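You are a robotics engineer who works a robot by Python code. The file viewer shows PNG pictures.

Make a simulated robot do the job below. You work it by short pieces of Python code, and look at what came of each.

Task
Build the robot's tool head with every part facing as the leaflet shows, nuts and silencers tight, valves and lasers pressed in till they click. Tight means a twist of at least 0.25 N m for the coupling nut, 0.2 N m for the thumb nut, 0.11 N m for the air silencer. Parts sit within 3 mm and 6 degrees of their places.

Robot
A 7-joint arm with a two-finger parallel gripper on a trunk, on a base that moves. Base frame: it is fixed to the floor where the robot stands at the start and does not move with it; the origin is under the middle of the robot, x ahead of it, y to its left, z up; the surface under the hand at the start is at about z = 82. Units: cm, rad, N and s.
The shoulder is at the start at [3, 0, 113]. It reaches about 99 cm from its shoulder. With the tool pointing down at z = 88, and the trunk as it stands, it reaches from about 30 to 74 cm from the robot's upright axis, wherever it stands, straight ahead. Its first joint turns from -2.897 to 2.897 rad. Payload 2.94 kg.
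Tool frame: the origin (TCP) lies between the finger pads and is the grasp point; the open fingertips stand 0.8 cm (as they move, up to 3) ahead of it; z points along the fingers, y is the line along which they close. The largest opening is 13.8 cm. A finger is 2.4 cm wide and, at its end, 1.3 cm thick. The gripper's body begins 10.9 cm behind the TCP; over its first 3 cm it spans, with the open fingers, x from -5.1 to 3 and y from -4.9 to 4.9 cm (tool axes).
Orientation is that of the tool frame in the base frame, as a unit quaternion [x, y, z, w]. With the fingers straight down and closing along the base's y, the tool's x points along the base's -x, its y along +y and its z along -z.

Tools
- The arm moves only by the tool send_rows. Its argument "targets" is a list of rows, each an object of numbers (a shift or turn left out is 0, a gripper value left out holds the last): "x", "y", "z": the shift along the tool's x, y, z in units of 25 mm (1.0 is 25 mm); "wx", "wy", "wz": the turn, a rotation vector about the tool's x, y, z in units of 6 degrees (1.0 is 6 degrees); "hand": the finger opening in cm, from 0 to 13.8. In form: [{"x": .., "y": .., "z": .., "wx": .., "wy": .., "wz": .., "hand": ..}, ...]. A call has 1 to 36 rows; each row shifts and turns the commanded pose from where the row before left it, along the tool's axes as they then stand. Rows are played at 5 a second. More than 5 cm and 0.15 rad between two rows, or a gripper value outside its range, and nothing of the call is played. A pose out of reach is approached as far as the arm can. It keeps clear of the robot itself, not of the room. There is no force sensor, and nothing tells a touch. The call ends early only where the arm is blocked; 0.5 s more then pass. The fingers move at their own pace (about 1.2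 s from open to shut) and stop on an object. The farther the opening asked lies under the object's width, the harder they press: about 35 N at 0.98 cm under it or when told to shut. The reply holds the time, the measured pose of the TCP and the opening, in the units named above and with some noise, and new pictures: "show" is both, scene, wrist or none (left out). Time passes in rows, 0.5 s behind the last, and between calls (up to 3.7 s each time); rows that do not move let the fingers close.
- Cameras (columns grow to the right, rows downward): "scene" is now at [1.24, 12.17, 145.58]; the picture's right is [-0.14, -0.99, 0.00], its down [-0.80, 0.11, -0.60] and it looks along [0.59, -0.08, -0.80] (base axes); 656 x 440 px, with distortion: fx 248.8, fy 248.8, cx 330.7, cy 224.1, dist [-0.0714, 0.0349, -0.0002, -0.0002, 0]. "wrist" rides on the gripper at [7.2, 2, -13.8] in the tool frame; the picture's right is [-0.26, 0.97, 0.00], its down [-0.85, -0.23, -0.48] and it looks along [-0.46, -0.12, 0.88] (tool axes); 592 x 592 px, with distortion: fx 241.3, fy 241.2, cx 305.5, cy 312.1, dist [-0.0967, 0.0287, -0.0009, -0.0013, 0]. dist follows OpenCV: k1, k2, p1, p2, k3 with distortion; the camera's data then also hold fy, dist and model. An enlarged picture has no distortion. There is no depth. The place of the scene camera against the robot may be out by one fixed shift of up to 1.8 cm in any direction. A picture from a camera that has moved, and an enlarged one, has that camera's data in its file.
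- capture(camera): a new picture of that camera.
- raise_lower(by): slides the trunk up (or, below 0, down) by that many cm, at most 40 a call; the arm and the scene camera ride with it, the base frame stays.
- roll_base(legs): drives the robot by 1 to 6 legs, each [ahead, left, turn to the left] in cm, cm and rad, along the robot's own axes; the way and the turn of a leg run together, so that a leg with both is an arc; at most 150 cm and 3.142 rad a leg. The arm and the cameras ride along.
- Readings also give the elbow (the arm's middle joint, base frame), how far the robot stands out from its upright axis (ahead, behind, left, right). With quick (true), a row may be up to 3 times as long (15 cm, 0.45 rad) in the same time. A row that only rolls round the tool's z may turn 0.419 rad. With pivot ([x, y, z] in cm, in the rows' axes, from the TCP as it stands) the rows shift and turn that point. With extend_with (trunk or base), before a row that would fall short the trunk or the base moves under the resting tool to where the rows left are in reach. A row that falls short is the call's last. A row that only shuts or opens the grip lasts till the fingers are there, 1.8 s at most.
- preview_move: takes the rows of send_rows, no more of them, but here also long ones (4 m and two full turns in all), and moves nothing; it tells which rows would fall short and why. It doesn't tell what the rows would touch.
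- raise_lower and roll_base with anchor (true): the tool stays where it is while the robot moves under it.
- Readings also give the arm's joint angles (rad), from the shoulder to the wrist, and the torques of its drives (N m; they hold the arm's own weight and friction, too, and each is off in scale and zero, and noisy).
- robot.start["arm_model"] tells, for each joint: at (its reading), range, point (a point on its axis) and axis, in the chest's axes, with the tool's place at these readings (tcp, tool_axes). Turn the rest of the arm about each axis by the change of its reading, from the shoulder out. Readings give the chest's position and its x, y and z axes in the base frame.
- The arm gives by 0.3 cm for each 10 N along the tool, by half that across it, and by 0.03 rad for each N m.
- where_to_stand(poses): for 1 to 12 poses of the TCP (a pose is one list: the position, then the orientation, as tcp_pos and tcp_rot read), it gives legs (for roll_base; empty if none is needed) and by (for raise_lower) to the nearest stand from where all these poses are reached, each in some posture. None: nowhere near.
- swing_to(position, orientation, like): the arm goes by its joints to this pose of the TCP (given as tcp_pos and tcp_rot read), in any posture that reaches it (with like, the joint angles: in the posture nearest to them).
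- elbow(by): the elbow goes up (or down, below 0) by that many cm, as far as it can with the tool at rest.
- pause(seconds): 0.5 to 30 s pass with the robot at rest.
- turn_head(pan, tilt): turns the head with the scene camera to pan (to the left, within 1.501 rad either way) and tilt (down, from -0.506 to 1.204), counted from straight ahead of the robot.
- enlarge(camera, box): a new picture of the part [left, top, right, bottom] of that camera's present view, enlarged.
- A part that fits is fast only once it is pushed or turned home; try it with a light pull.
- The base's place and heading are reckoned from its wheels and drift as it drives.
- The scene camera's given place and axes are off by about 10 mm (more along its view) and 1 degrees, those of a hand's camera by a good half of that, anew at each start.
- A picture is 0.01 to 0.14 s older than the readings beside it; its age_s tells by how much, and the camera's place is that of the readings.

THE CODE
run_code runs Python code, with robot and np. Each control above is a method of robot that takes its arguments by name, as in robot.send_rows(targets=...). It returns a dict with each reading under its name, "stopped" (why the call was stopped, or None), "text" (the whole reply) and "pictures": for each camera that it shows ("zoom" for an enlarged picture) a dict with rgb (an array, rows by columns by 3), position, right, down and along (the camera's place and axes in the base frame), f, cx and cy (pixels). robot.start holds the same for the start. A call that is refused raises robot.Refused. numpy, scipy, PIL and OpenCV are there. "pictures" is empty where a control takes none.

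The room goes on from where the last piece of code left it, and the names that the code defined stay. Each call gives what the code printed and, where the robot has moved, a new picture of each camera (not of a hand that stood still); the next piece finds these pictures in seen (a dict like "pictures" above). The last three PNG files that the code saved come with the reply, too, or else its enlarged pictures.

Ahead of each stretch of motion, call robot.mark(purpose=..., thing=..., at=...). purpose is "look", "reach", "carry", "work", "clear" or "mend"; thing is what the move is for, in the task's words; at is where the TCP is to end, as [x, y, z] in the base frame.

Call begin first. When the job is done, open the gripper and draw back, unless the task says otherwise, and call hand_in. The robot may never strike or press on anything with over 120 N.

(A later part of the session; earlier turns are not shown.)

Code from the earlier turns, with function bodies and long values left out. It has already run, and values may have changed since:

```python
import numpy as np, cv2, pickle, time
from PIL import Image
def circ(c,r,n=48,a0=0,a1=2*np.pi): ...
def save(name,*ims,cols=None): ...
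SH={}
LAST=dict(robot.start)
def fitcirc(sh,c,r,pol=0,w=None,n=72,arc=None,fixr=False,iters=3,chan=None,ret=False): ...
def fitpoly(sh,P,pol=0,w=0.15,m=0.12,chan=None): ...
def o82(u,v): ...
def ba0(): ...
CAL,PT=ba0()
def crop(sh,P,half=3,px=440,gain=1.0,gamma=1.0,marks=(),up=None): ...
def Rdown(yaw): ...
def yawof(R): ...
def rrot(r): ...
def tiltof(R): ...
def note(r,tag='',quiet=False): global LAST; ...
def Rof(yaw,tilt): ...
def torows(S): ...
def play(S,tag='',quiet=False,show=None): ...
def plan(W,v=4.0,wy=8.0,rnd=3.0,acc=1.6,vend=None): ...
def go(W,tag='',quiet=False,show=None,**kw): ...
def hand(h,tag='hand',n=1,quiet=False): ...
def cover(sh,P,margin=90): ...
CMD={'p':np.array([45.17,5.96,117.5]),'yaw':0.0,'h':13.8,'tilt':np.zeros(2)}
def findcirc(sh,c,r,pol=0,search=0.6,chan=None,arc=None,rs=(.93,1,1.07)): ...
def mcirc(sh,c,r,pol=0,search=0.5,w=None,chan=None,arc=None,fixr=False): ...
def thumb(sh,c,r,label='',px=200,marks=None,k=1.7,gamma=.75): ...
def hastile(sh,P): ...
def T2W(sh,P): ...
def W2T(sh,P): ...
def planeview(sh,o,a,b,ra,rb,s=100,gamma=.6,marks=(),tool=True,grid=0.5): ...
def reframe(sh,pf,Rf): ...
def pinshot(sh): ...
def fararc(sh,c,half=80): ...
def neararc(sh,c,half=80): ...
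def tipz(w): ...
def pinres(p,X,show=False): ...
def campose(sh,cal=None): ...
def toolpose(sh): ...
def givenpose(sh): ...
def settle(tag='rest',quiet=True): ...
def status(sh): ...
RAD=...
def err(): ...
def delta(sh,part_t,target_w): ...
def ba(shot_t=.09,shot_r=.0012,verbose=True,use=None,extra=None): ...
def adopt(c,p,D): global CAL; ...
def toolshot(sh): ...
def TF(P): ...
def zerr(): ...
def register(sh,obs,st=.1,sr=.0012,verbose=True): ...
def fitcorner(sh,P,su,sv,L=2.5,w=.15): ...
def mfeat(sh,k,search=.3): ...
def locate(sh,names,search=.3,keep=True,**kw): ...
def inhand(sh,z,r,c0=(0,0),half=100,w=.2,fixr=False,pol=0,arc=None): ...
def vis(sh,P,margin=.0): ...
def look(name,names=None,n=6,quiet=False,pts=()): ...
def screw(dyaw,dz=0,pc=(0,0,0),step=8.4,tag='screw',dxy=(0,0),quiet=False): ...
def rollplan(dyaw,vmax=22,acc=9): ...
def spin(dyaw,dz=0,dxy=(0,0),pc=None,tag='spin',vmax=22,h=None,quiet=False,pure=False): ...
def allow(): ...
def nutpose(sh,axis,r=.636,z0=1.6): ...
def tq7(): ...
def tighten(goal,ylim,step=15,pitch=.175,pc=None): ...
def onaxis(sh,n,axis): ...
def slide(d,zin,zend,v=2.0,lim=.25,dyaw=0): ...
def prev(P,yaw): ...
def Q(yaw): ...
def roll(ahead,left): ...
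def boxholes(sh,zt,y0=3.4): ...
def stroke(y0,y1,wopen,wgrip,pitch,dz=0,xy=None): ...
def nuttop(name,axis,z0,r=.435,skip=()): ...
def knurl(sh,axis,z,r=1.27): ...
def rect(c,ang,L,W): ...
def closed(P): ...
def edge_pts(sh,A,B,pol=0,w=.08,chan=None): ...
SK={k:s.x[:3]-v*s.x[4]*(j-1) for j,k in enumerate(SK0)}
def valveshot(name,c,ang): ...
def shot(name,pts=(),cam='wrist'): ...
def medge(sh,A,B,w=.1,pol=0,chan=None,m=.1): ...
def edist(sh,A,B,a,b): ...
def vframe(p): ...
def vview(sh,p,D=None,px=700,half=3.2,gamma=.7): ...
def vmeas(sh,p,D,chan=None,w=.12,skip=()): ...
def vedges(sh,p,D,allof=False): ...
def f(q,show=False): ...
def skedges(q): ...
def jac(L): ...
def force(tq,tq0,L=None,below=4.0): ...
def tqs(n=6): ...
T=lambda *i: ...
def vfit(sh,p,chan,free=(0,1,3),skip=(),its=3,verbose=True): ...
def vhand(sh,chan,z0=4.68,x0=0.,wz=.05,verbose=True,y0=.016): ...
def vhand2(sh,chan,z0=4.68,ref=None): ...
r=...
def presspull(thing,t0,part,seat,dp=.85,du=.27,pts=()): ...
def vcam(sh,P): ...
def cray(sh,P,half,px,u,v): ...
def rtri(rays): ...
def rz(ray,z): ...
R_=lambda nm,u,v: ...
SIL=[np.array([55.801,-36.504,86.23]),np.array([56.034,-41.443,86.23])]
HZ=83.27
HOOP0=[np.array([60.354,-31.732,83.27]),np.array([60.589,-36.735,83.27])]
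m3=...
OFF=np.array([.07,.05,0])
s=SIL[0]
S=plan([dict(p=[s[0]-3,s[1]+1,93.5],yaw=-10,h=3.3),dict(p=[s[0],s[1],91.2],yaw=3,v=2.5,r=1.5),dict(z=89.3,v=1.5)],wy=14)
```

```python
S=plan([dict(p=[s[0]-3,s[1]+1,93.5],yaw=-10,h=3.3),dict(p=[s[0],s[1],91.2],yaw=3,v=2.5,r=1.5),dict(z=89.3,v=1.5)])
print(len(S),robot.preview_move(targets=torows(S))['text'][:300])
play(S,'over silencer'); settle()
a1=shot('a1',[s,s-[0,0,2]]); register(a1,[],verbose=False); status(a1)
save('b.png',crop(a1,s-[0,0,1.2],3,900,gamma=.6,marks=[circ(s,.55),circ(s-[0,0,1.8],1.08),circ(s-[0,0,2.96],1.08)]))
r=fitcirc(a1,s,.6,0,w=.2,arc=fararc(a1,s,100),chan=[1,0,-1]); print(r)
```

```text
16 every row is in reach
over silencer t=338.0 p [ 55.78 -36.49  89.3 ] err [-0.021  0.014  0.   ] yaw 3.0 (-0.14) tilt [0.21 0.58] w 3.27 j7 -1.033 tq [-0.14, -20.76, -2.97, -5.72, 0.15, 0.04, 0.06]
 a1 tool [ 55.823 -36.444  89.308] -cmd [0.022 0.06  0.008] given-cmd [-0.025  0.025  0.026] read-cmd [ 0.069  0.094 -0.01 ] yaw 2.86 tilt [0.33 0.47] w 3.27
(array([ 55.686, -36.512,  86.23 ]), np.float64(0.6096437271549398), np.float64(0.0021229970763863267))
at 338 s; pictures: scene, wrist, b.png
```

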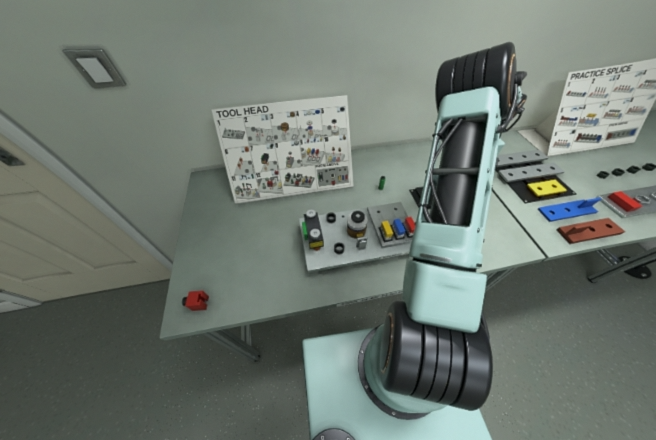

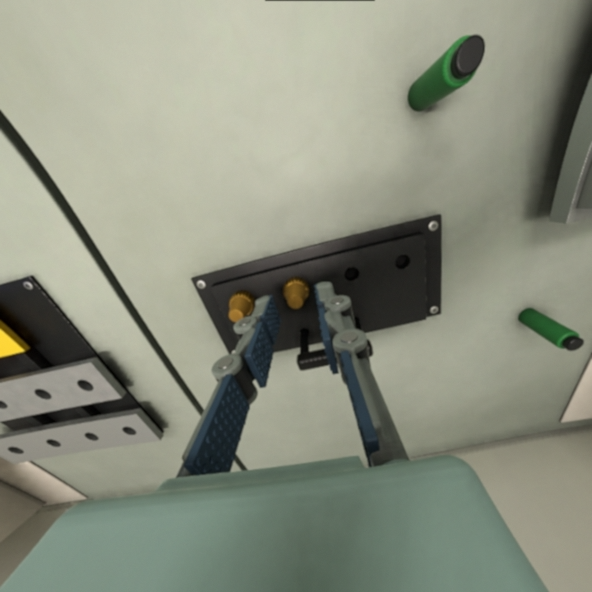

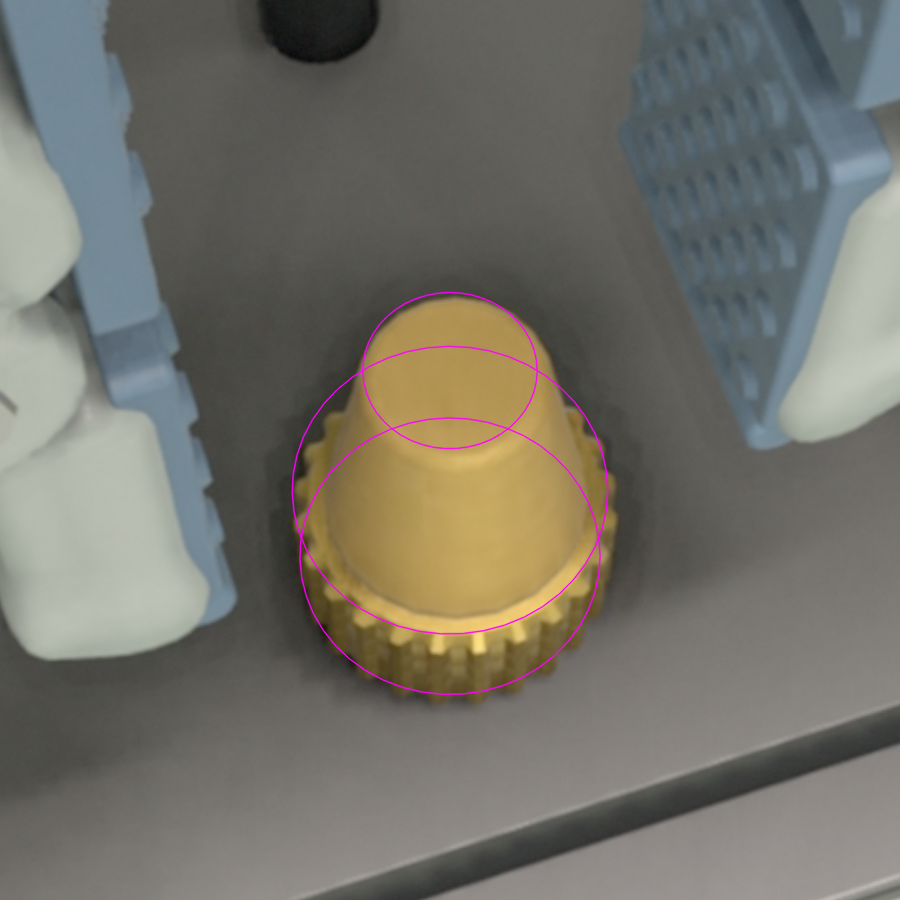

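```python
print(tipz(2.2),tipz(3.3))
for P in (np.array([44.2,-25.3,87]),np.array([44.2,-25.3,83]),np.array([64.8,-12.7,87]),np.array([64.8,-12.7,83])): cover(a1,P,15)
zt=HZ+.22+tipz(2.2); k=np.array([55.72,-36.52,zt-2.4]); tp,Rt=toolpose(a1); d=k-T2W(a1,[0,.016,2.4]); print(d)
go([dict(p=CMD['p']+d*[1,1,.4],v=1.6,r=.5),dict(z=CMD['p'][2]+d[2],v=1.0)],'at silencer')
hand(1.15,'grip')
a2=shot('a2',[s,s-[0,0,2]]); register(a2,[],verbose=False); status(a2)
zb=toolpose(a2)[0][2]-HZ; print(zb)
mk=[np.array([T2W(a2,p) for p in circ(np.array([0,.016,zb-h]),r)]) for h,r in ((2.92,.6),(1.2,1.1),(1.2,.88),(0,1.1))]
save('b.png',crop(a2,s-[0,0,1.2],3,900,gamma=.6,marks=mk))
```

```text
2.8916401663922877 2.9542095530986496
[-0.116 -0.111 -2.927]
at silencer t=339.5 p [ 55.58 -36.43  86.44] err [-0.105  0.185  0.067] yaw 3.0 (-0.14) tilt [0.45 0.36] w 3.27 j7 -1.059 tq [0.13, -19.69, -3.01, -4.94, 0.19, -0.09, -0.04]
grip t=340.2 p [ 55.61 -36.43  86.29] err [-0.075  0.185 -0.083] yaw 3.0 (-0.14) tilt [0.34 0.24] w 2.2 j7 -1.061 tq [-0.34, -19.85, -2.69, -4.97, 0.22, 0.4, 0.07]
 a2 tool [ 55.704 -36.48   86.342] -cmd [ 0.019  0.136 -0.032] given-cmd [0.043 0.036 0.02 ] read-cmd [-0.005  0.235 -0.083] yaw 2.83 tilt [0.35 0.24] w 2.2
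3.0717901500982236
at 340 s; pictures: scene, wrist, b.png
```

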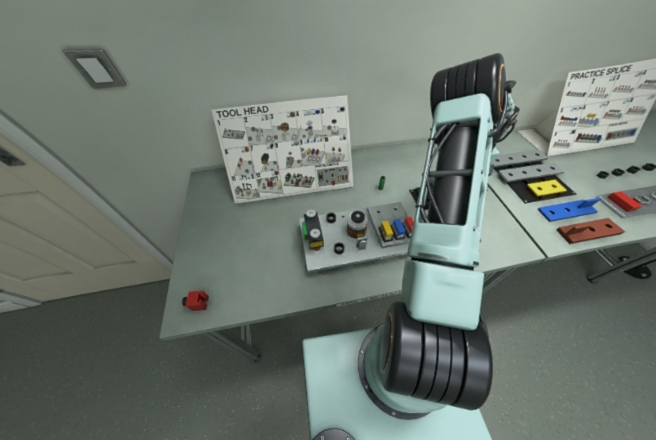

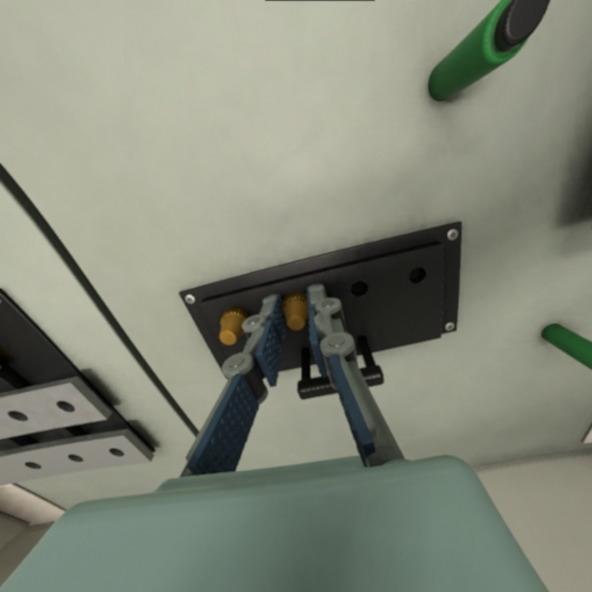

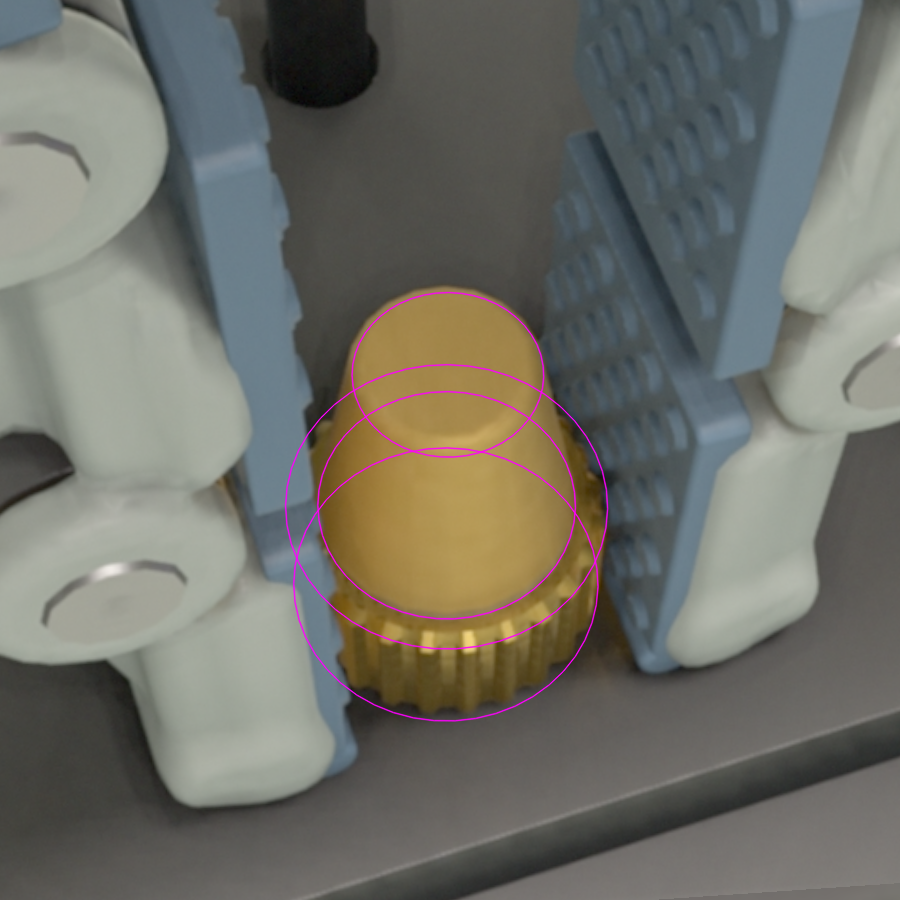

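```python
c,r_,res=fitcirc(m3,np.array([55.31,-26.98,83.265]),.65,1,w=.2); print(c,r_,res)
print(fitcirc(m3,PT['hh1'],.65,1,w=.2))
BR=[1,0,-1]
for nm in ('m3','v19','k1','w2','w0'):
    for s_ in SIL:
        try: print(nm,[np.round(v,3) for v in fitcirc(SH[nm],s_-[0,0,.04],.61,0,w=.15,arc=fararc(SH[nm],s_,85),chan=BR,fixr=True)])
        except Exception as e: print(nm,e)
```

```text
[ 55.276 -26.982  83.265] 0.6563110382375409 0.00409845339413329
(array([ 55.494, -31.469,  83.265]), np.float64(0.6536456809289343), np.float64(0.004439833527561948))
m3 [array([ 55.748, -36.473,  86.19 ]), np.float64(0.61), np.float64(0.004)]
m3 [array([ 55.995, -41.466,  86.19 ]), np.float64(0.61), np.float64(0.005)]
v19 [array([ 55.767, -36.477,  86.19 ]), np.float64(0.61), np.float64(0.009)]
v19 [array([ 56.022, -41.423,  86.19 ]), np.float64(0.61), np.float64(0.01)]
k1 [array([ 55.822, -36.475,  86.19 ]), np.float64(0.61), np.float64(0.006)]
k1 [array([ 56.065, -41.473,  86.19 ]), np.float64(0.61), np.float64(0.004)]
w2 [array([ 55.781, -36.476,  86.19 ]), np.float64(0.61), np.float64(0.006)]
w2 [array([ 56.029, -41.421,  86.19 ]), np.float64(0.61), np.float64(0.015)]
w0 [array([ 55.81 , -36.493,  86.19 ]), np.float64(0.61), np.float64(0.007)]
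w0 [array([ 56.034, -41.449,  86.19 ]), np.float64(0.61), np.float64(0.009)]
at 340 s; pictures: none, as the robot has not moved
```

```python
PT['hh1']=np.array([55.525,-31.469,83.265]); PT['hh0']=np.array([55.297,-26.975,83.265]); RAD['hh0']=RAD['hh1']=(.655,1)
def silhand(sh,z0,verbose=True):
    """z0: tool z of the knurl's underside; returns tool-frame centre of the cone top and of the cone's foot"""
    ts=toolshot(sh); out=[]
    tp,Rt=toolpose(sh)
    c=T2W(sh,[0,.016,z0-2.92]); c1,r1,e1=fitcirc(sh,c,.61,0,w=.15,arc=fararc(sh,c,80),chan=BR,fixr=True)
    c=T2W(sh,[0,.016,z0-1.2]); c2,r2,e2=fitcirc(sh,c,.88,0,w=.1,arc=neararc(sh,c,60),fixr=True)
    a,b=W2T(sh,c1),W2T(sh,c2)
    if verbose: print(' top',np.round(a,3),round(e1,4),'foot',np.round(b,3),round(e2,4))
    return a,b
ims=locate(a2,['hh0','hh1']); status(a2); zb=toolpose(a2)[0][2]-HZ; print(zb)
a,b=silhand(a2,zb); print(T2W(a2,a))
ims+=locate(a1,['hh0','hh1']); status(a1); print(fitcirc(a1,s-[0,0,.04],.61,0,w=.15,arc=fararc(a1,s,85),chan=BR,fixr=True))
save('a.png',*ims,cols=6)
```

```text
['hh0', 'hh1'] reg a2 2 dp [ 0.004  0.124 -0.044] dr [-0.01 -0.    0.02] res mm [0.05 0.05]
 a2 tool [ 55.732 -36.455  86.35 ] -cmd [ 0.047  0.16  -0.024] given-cmd [0.043 0.036 0.02 ] read-cmd [-0.005  0.235 -0.083] yaw 2.85 tilt [0.35 0.23] w 2.2
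3.079677944808836
 top [-0.033  0.021  0.16 ] 0.0018 foot [-0.02  -0.005  1.88 ] 0.0127
[ 55.764 -36.432  86.19 ]
 a1 tool [ 55.823 -36.444  89.308] -cmd [0.022 0.06  0.008] given-cmd [-0.025  0.025  0.026] read-cmd [ 0.069  0.094 -0.01 ] yaw 2.86 tilt [0.33 0.47] w 3.27
(array([ 55.706, -36.518,  86.19 ]), 0.61, np.float64(0.001924322800396152))
at 340 s; pictures: a.png
```

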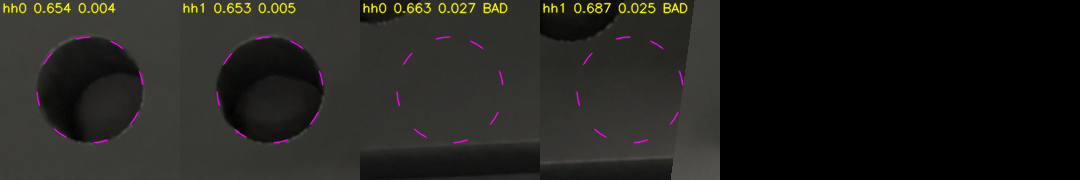

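```python
ST=np.array([-.03,.016,3.08]); h=PT['silL']
robot.mark(purpose='carry',thing='air silencer',at=[49.8,-7.05,90.8])
yw=132; off=np.array([.03,.1,-.02]); t=h+[0,0,ST[2]+1.45]-Rdown(yw)@[ST[0],ST[1],0]-off
p0=CMD['p'].copy()
S=plan([dict(z=88.2,v=1.3,r=.5),dict(p=[p0[0]-.4,p0[1]+1.5,93],yaw=12),dict(p=[t[0]+.3,t[1]-1.5,94.5],yaw=yw-6),dict(p=[t[0],t[1],93.2],yaw=yw,v=1.6,r=1),dict(z=t[2],v=1.2)])
for s_ in S: print(np.round(s_[0],2),round(s_[1],1))
pr=robot.preview_move(targets=torows(S))['text'][:400]; print(pr)
if pr.startswith('every'):
    play(S,'over hole'); settle(); t0=T(-1,-2); print(allow())
    a3=look('a3',pts=[h,h+[0,0,3]])
    a,b=silhand(a3,ST[2]); print(delta(a3,ST,h))
    save('a.png',*a3['ims'],cols=6); save('b.png',crop(a3,h+[0,0,2],3,800,gamma=.6,marks=[circ(h,.55)]))
```

```text
[ 55.68 -36.62  87.43] 3.0
[ 55.64 -36.43  88.79] 4.1
[ 55.43 -35.64  91.23] 8.8
[ 55.1  -34.19  93.03] 16.0
[ 54.75 -32.39  93.15] 23.7
[ 54.4  -30.59  93.26] 31.5
[ 54.04 -28.79  93.36] 39.2
[ 53.69 -26.99  93.46] 47.0
[ 53.34 -25.19  93.56] 54.8
[ 52.98 -23.39  93.66] 62.5
[ 52.63 -21.59  93.77] 70.3
[ 52.28 -19.79  93.87] 78.0
[ 51.92 -17.99  93.97] 85.8
[ 51.57 -16.19  94.07] 93.5
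[ 51.22 -14.39  94.17] 101.3
[ 50.86 -12.59  94.28] 109.0
[ 50.51 -10.79  94.38] 116.8
[50.21 -9.27 94.46] 123.4
[50.04 -8.38 94.19] 127.1
[49.88 -7.61 93.59] 130.2
[49.79 -7.17 92.73] 132.0
[49.79 -7.16 91.78] 132.0
every row is in reach
over hole t=345.1 p [49.65 -7.13 91.8 ] err [-0.142  0.029  0.021] yaw 132.0 (-0.05) tilt [0.04 0.36] w 2.2 j7 -2.606 tq [0.28, -14.01, 0.18, -5.35, 0.13, 0.04, 0.07]
joints allow a turn about the tool's z of: [6.283, -1.396]
  ['silR', 'cFR'] reg a3 2 dp [-0.009  0.016 -0.048] dr [-0.   -0.01  0.08] res mm [0.03 0.03]
 a3 tool [49.744 -7.155 91.892] -cmd [-0.048  0.004  0.113] given-cmd [-0.039 -0.012  0.161] read-cmd [-0.052  0.079  0.021] yaw 131.91 tilt [-0.01  0.45] w 2.2
 top [-0.021  0.025  0.16 ] 0.0047 foot [-0.006  0.03   1.88 ] 0.0029
[ 0.078  0.072 -1.583]
at 346 s; pictures: scene, wrist, a.png, b.png
```

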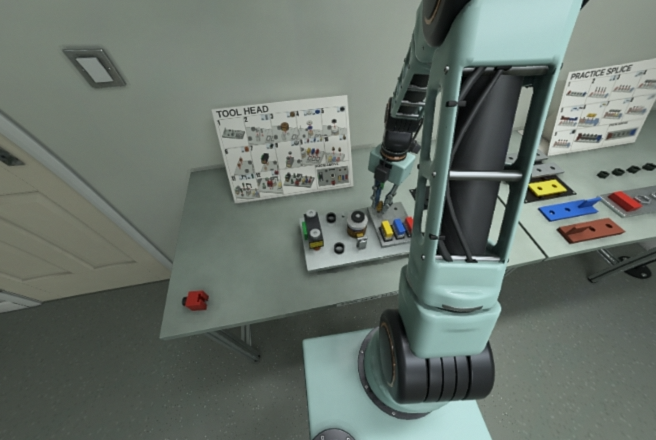

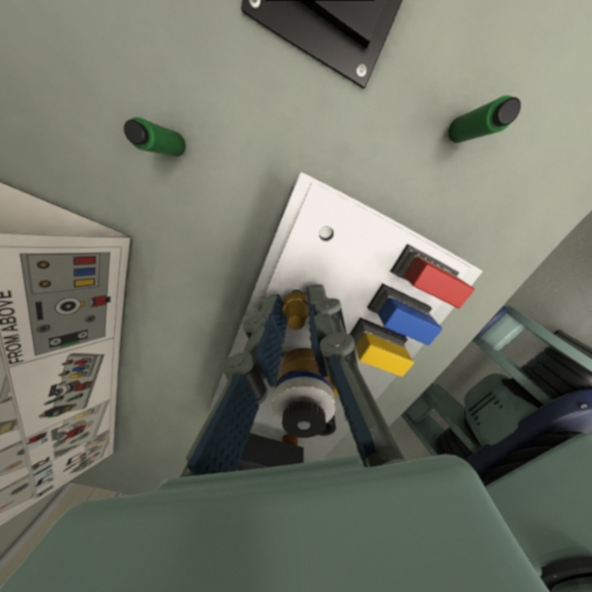

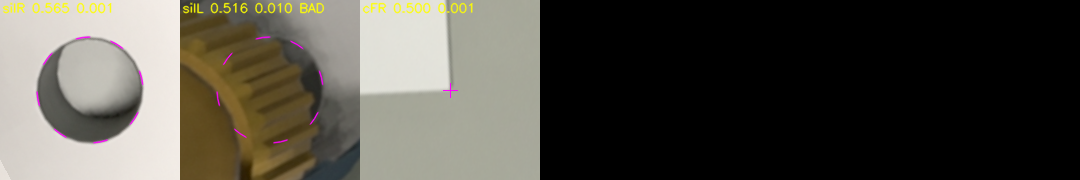

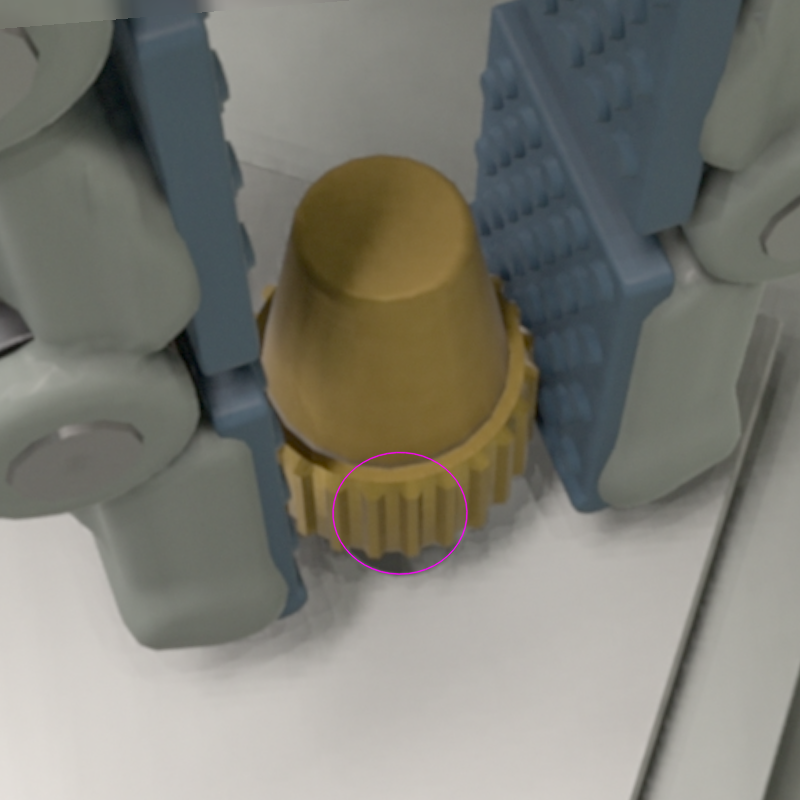

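```python
z1=robot.enlarge(camera='scene',box=[362,190,398,226])['pictures']['zoom']
print(z1['rgb'].shape,z1['f'],z1['position'])
Image.fromarray((255*(z1['rgb']/255.)**.6).astype(np.uint8)).resize((1100,1100),Image.LANCZOS).save('a.png')
for P in (np.array([44.2,-25.3,87]),np.array([44.2,-25.3,83]),np.array([64.8,-12.7,87]),np.array([64.8,-12.7,83]),PT['cBR'],SK['vb']+[0,0,3],SK['vy']+[0,0,3],SK['vr']+[0,0,3]): cover(a3,P,15)
```

```text
(444, 656, 3) 3048.8 [  5.59  14.33 145.5 ]
at 346 s; pictures: a.png
```

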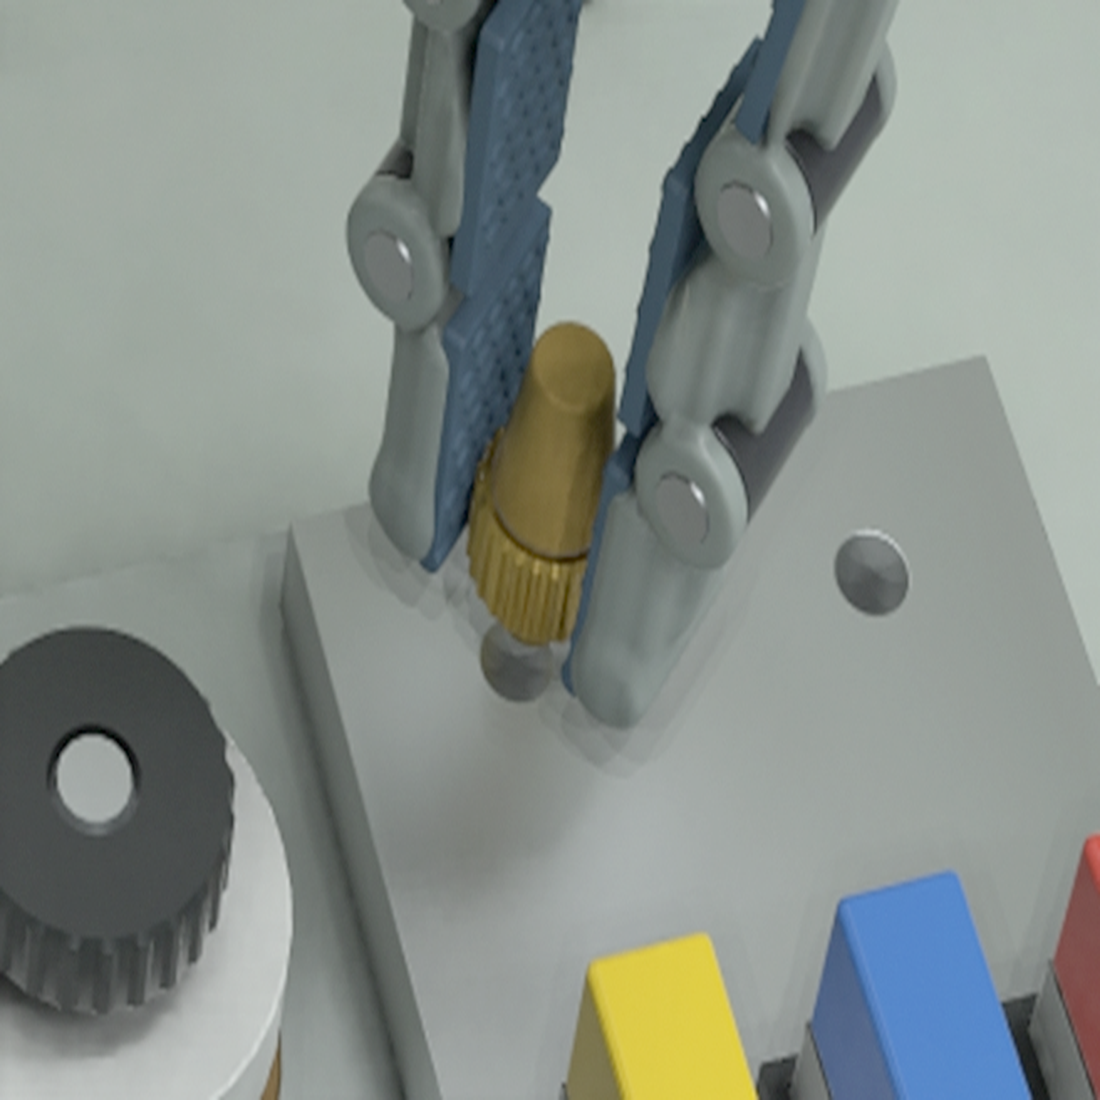

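```python
ST=np.array([-.02,.02,3.08]); d=delta(a3,ST,h); print(d)
go([dict(p=CMD['p']+[d[0],d[1],d[2]+.93],v=.6)],'centre'); settle(); t0=T(-1,-2)
a4=look('a4',names=['silR','cFR'],pts=[h]); d=delta(a4,ST,h); print(d)
Image.fromarray(np.zeros((8,8,3),np.uint8)).save('a.png')
```

```text
[ 0.075  0.082 -1.583]
centre t=346.2 p [49.61 -7.16 91.23] err [-0.257 -0.083  0.104] yaw 132.0 (-0.05) tilt [-0.01  0.26] w 2.2 j7 -2.604 tq [0.61, -14.45, 0.32, -5.15, 0.17, 0.05, 0.0]
  ['silR', 'cFR'] reg a4 2 dp [-0.06   0.029 -0.052] dr [ 0.01 -0.02  0.07] res mm [0.03 0.03]
 a4 tool [49.809 -7.071 91.267] -cmd [-0.057  0.006  0.141] given-cmd [ 0.002 -0.023  0.194] read-cmd [-0.187 -0.043  0.134] yaw 131.91 tilt [0.03 0.55] w 2.2
[ 0.007 -0.007 -0.958]
at 347 s; pictures: scene, wrist, a.png
```

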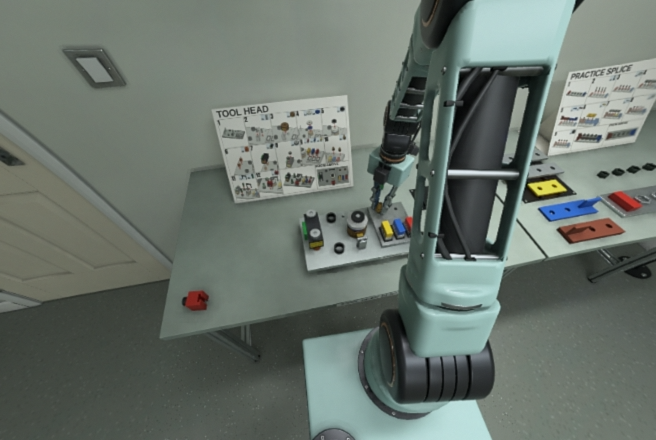

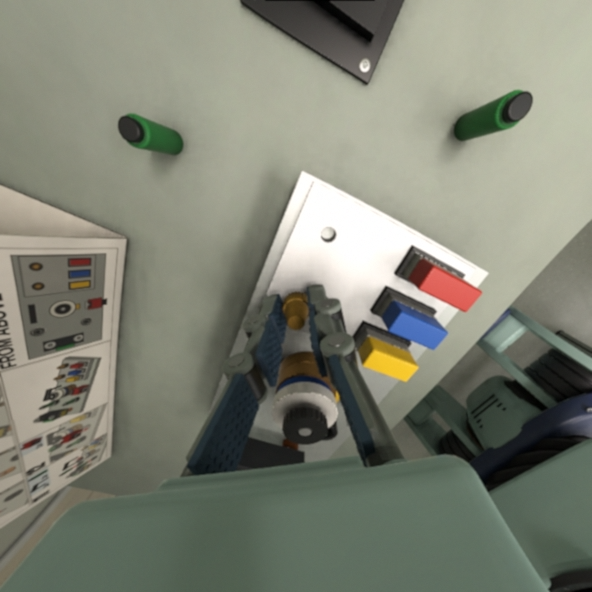

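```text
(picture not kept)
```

```python
go([dict(z=CMD['p'][2]-.7,v=.45)],'to thread'); settle()
a5=look('a5',names=['silR','cFR'],pts=[h,h+[0,0,3]]); d=delta(a5,ST,h); print(d,force(T(-1,-2),t0)[0]); silhand(a5,3.08)
save('b.png',crop(a5,h+[0,0,1.5],3,700,gamma=.6))
```

```text
to thread t=347.3 p [49.73 -7.15 90.81] err [-0.137 -0.073  0.384] yaw 132.0 (-0.26) tilt [-0.27  0.25] w 2.2 j7 -2.602 tq [-1.18, -12.55, 0.89, -5.12, 0.44, -0.28, 0.06]
  ['silR', 'cFR'] reg a5 2 dp [-0.023  0.134 -0.177] dr [ 0.01 -0.03  0.04] res mm [0.02 0.02]
 a5 tool [49.827 -7.069 90.761] -cmd [-0.039  0.008  0.335] given-cmd [-0.017 -0.126  0.512] read-cmd [-0.067 -0.023  0.384] yaw 131.88 tilt [-0.04  0.34] w 2.2
[-0.007  0.002 -0.452] [ 1.8  1.6 -4.5]
 top [-0.024  0.015  0.16 ] 0.0035 foot [-0.007  0.028  1.88 ] 0.0032
at 348 s; pictures: scene, wrist, b.png
```

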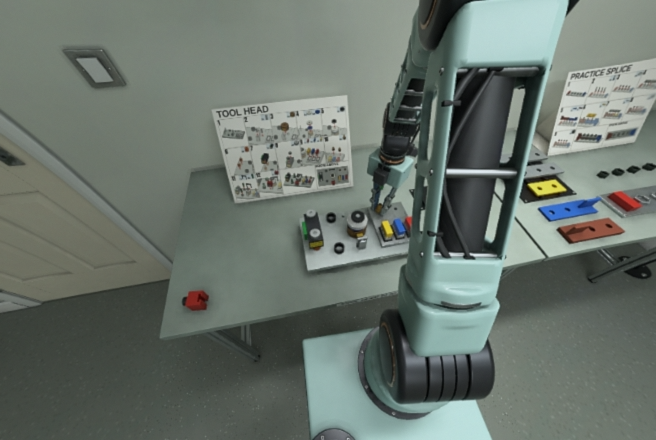

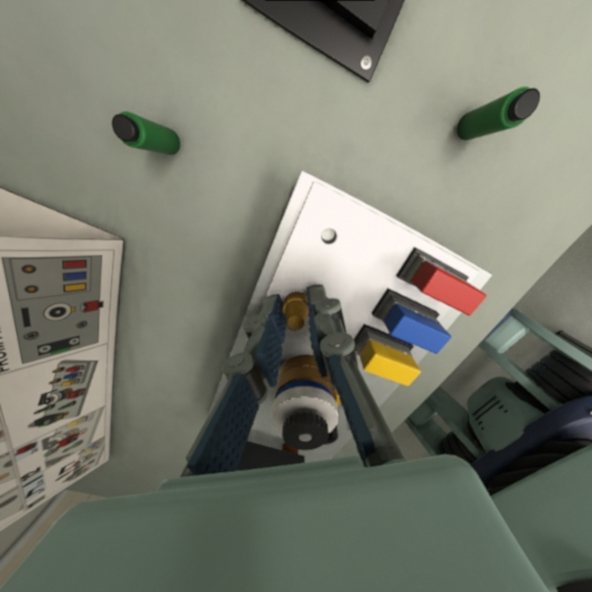

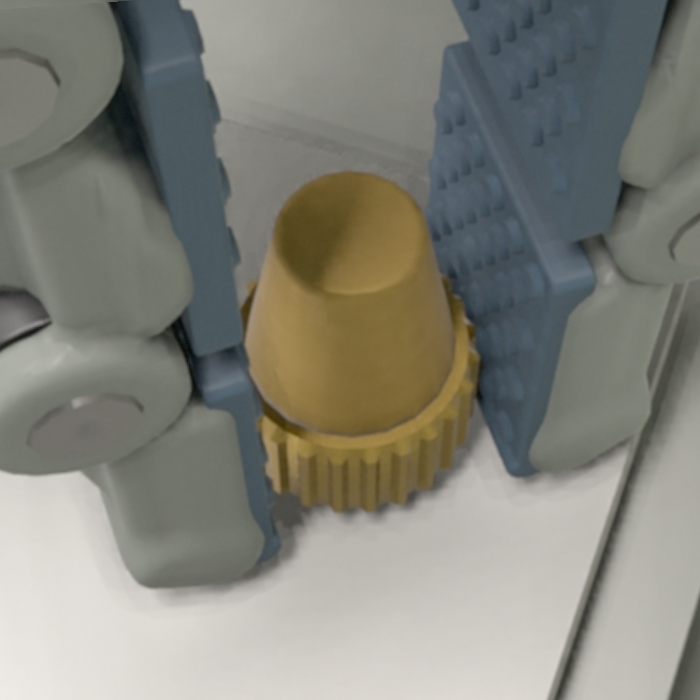

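```python
def prevspin(dyaw,dz=0,vmax=23):
    f=rollplan(dyaw,vmax); S=[(CMD['p']+[0,0,dz*t],CMD['yaw']+dyaw*t,None,np.zeros(2)) for t in f]
    return robot.preview_move(targets=torows(S))['text'][:250]
for dy in (-360,-380,-400): print(dy,prevspin(dy))
robot.mark(purpose='work',thing='air silencer',at=[49.8,-7.05,90.35])
if prevspin(-360).startswith('every'):
    spin(-360,dz=-.10,tag='screw',vmax=23,pc=ST[:2]); settle()
    a6=look('a6',names=['silR','cFR'],pts=[h,h+[0,0,3]]); d=delta(a6,ST,h); print(d,allow(),LAST['elbow']); silhand(a6,3.08)
    save('b.png',crop(a6,h+[0,0,1.5],3,700,gamma=.6))
```

```text
-360 every row is in reach
-380 would fall short: row 19 (row 19: joint 7 at its end (1 is at the shoulder); short by 0.1 cm and 0.052 rad; another posture of the arm reaches the last pose; with extend_with the robot looks for a place from which the rows are in reach)
-400 would fall short: row 19, 20 (row 19: joint 7 at its end (1 is at the shoulder); short by 0.0 cm and 0.279 rad; another posture of the arm reaches the last pose; with extend_with the robot looks for a place from which the rows are in reach)
screw t=351.8 p [49.72 -7.1  90.58] err [-0.147 -0.023  0.254] yaw -228.0 (+0.35) tilt [0.3  0.12] w 2.2 j7 2.833 tq [-0.32, -11.33, -5.65, -2.51, 0.17, 0.29, 0.07]
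  ['silR', 'cFR'] reg a6 2 dp [-0.023  0.112 -0.165] dr [ 0.01 -0.03  0.07] res mm [0.03 0.03]
 a6 tool [49.814 -7.054 90.599] -cmd [-0.052  0.023  0.273] given-cmd [-0.029 -0.089  0.438] read-cmd [-0.077  0.027  0.254] yaw 132.26 tilt [0.19 0.07] w 2.2
[-0.006  0.001 -0.29 ] joints allow a turn about the tool's z of: [0.175, -6.283] [32.74, 21.45, 129.65]
 top [-0.001  0.009  0.16 ] 0.0035 foot [0.002 0.022 1.88 ] 0.0033
at 352 s; pictures: scene, wrist, b.png
```

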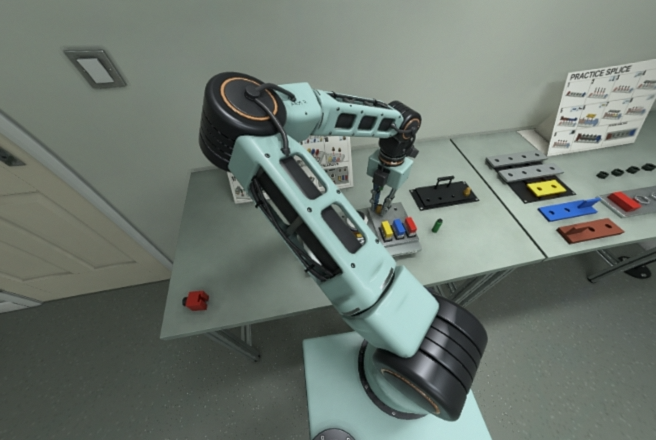

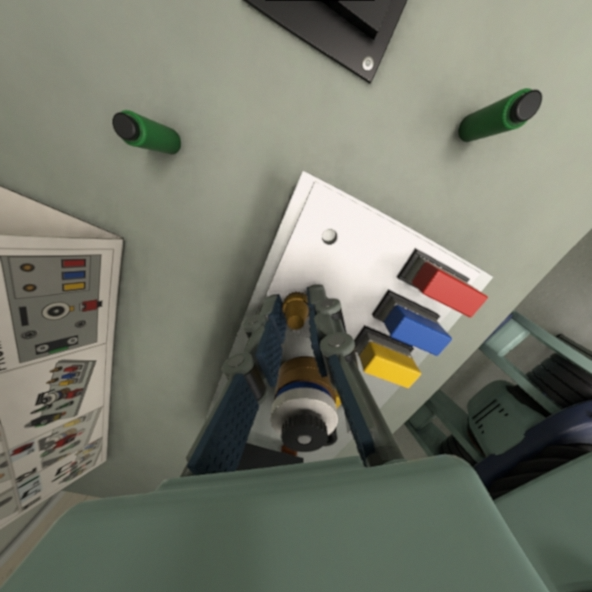

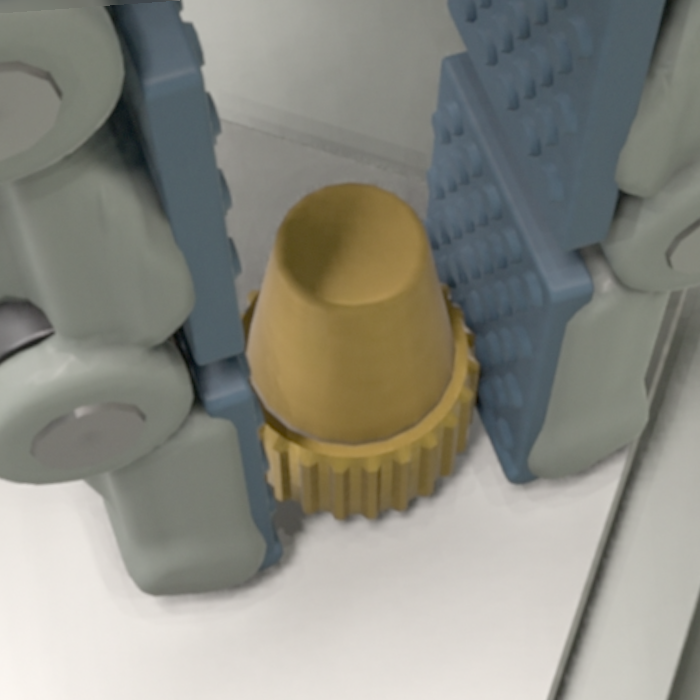

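```python
def siltop(sh,h,z):
    c=np.array([h[0],h[1],z]); c1,r1,e1=fitcirc(sh,c,.61,0,w=.15,arc=fararc(sh,c,80),chan=BR,fixr=True)
    p,_=campose(sh); d=c1-p; t=((h[:2]-p[:2])@d[:2])/(d[:2]@d[:2]); X=p+t*d; return np.round([X[2]-2.92-h[2],np.linalg.norm(X[:2]-h[:2]),e1],3)
print(siltop(a5,h,90.6),siltop(a6,h,90.45))
stroke(152,-228,3.3,1.15,.15,dz=.12); settle()
a7=look('a7',names=['silR','cFR'],pts=[h,h+[0,0,3]]); print(delta(a7,ST,h),siltop(a7,h,90.3),allow())
save('b.png',crop(a7,h+[0,0,1.5],3,700,gamma=.6))
```

```text
[0.426 0.004 0.003] [0.26  0.011 0.004]
screw t=361.8 p [49.66 -7.03 90.35] err [-0.207  0.047  0.062] yaw -228.0 (+0.10) tilt [0.2  0.16] w 2.11 j7 2.848 tq [-1.34, -13.66, -6.77, -4.61, 1.0, 0.75, 0.07]
  ['silR', 'cFR'] reg a7 2 dp [ 0.047  0.031 -0.036] dr [-0.    0.    0.01] res mm [0.01 0.  ]
 a7 tool [49.833 -7.07  90.426] -cmd [-0.034  0.007  0.138] given-cmd [-0.081 -0.025  0.174] read-cmd [-0.137  0.097  0.062] yaw 132.05 tilt [0.25 0.  ] w 2.11
[-0.028  0.022 -0.116] [0.153 0.011 0.003] joints allow a turn about the tool's z of: [0.175, -6.283]
at 362 s; pictures: scene, wrist, b.png
```

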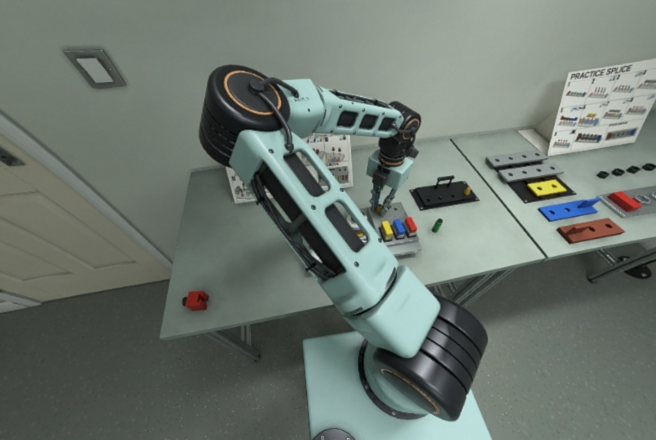

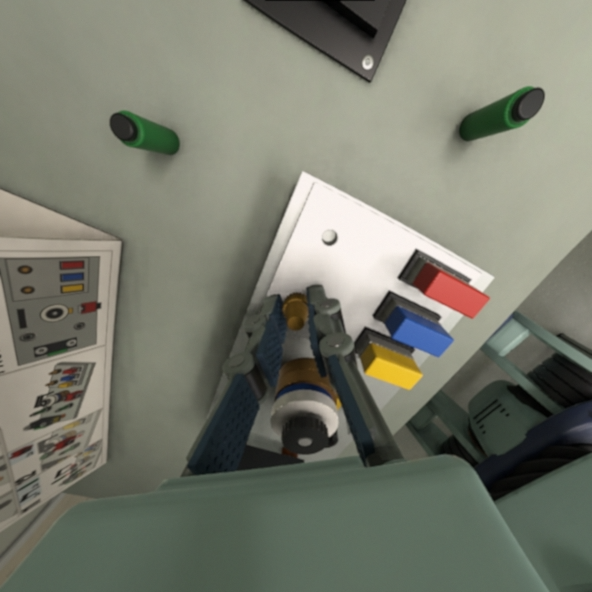

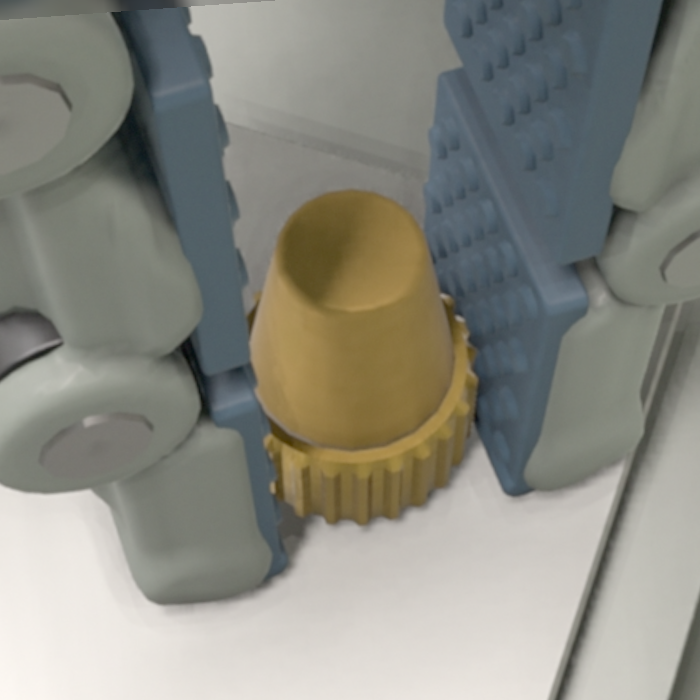

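```python
stroke(152,-160,3.3,1.15,.15,dz=.03)
def tighten2(goal,ylim,step=12,fine=5,pitch=.15):
    while True:
        t=tq7()-.06
        if t>goal: return True
        s=step if t<.09 else fine
        if CMD['yaw']-s<ylim: return False
        spin(-s,dz=-pitch*s/360,tag='tighten')
ok=tighten2(.2,-232); settle(); print(ok,LAST['joint torques'])
a8=look('a8',names=['silR','cFR','lasF','lasB','hoopR'],pts=[h,h+[0,0,3]]); print(delta(a8,ST,h),siltop(a8,h,90.15),allow())
save('b.png',crop(a8,h+[0,0,1.5],3,700,gamma=.6))
```

```text
screw t=371.3 p [49.81 -7.14 90.3 ] err [-0.057 -0.063  0.112] yaw -160.0 (+0.15) tilt [0.11 0.02] w 2.21 j7 1.766 tq [-0.23, -12.38, -4.12, -3.37, 0.41, 0.35, 0.14]
tighten t=372.0 p [49.82 -7.15 90.3 ] err [-0.047 -0.073  0.117] yaw -172.0 (+0.49) tilt [0. 0.] w 2.21 j7 1.953 tq [0.14, -11.74, -4.96, -3.36, 0.49, 0.34, 0.27]
True [-0.21, -12.1, -5.05, -3.35, 0.46, 0.27, 0.23]
  ['silR', 'hoopR', 'lasB'] reg a8 3 dp [-0.039  0.127 -0.014] dr [ 0.01 -0.01  0.09] res mm [0.03 0.09 0.04]
 a8 tool [49.86  -7.025 90.332] -cmd [-0.007  0.052  0.149] given-cmd [ 0.032 -0.075  0.163] read-cmd [ 0.023 -0.023  0.117] yaw -171.56 tilt [0.01 0.05] w 2.21
[-0.054 -0.003 -0.023] [0.013 0.003 0.005] joints allow a turn about the tool's z of: [1.222, -6.283]
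at 372 s; pictures: scene, wrist, b.png
```

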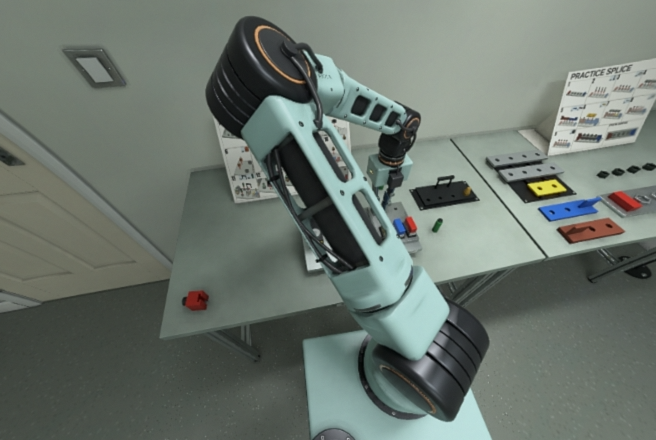

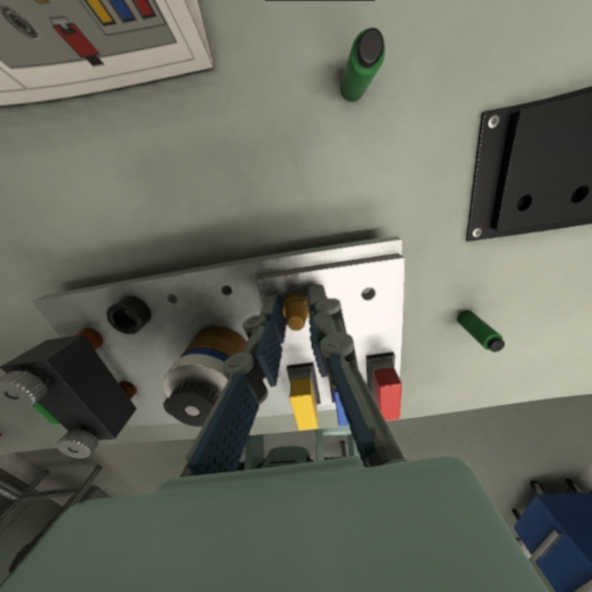

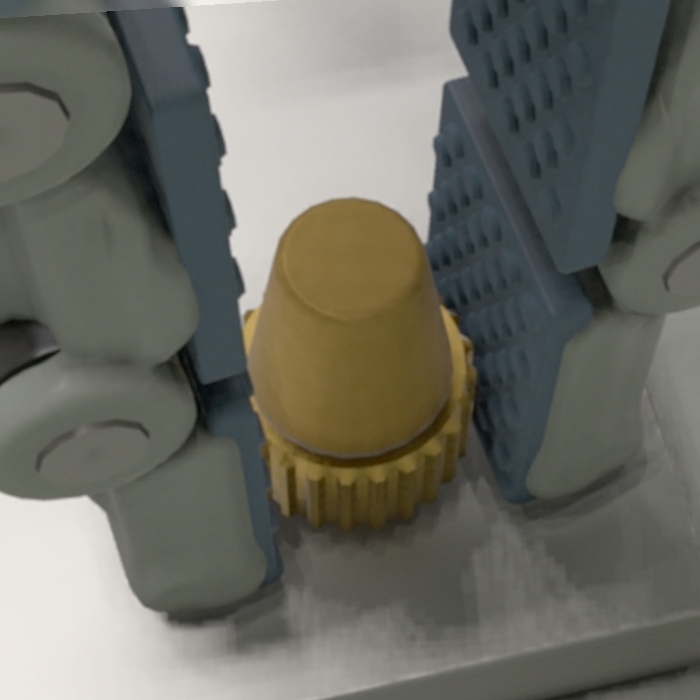

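```python
for P in (np.array([64.8,-12.7,87]),np.array([64.8,-12.7,83])): cover(a8,P,15)
spin(-4,dz=0,tag='twist'); settle(); print(LAST['joint torques'])
a9=look('a9',names=['silR','lasB','hoopR'],pts=[h,h+[0,0,3]]); print(siltop(a9,h,90.15),CMD['yaw'])
save('b.png',crop(a8,h+[0,0,1.2],2,700,gamma=.6),crop(a9,h+[0,0,1.2],2,700,gamma=.6),cols=2)
```

```text
twist t=372.9 p [49.82 -7.16 90.3 ] err [-0.047 -0.083  0.117] yaw -176.0 (+0.81) tilt [0. 0.] w 2.21 j7 2.011 tq [0.69, -11.68, -5.37, -2.75, 0.69, 0.28, 0.31]
[0.09, -11.83, -5.11, -2.86, 0.44, 0.26, 0.28]
  ['silR', 'hoopR', 'lasB'] reg a9 3 dp [ 0.012 -0.031 -0.04 ] dr [ 0.05 -0.02  0.19] res mm [0.03 0.1  0.05]
 a9 tool [49.86  -7.034 90.331] -cmd [-0.006  0.043  0.148] given-cmd [-0.019  0.075  0.188] read-cmd [ 0.023 -0.033  0.117] yaw -175.43 tilt [0.07 0.13] w 2.21
[0.009 0.001 0.005] -176.0
at 373 s; pictures: scene, wrist, b.png
```

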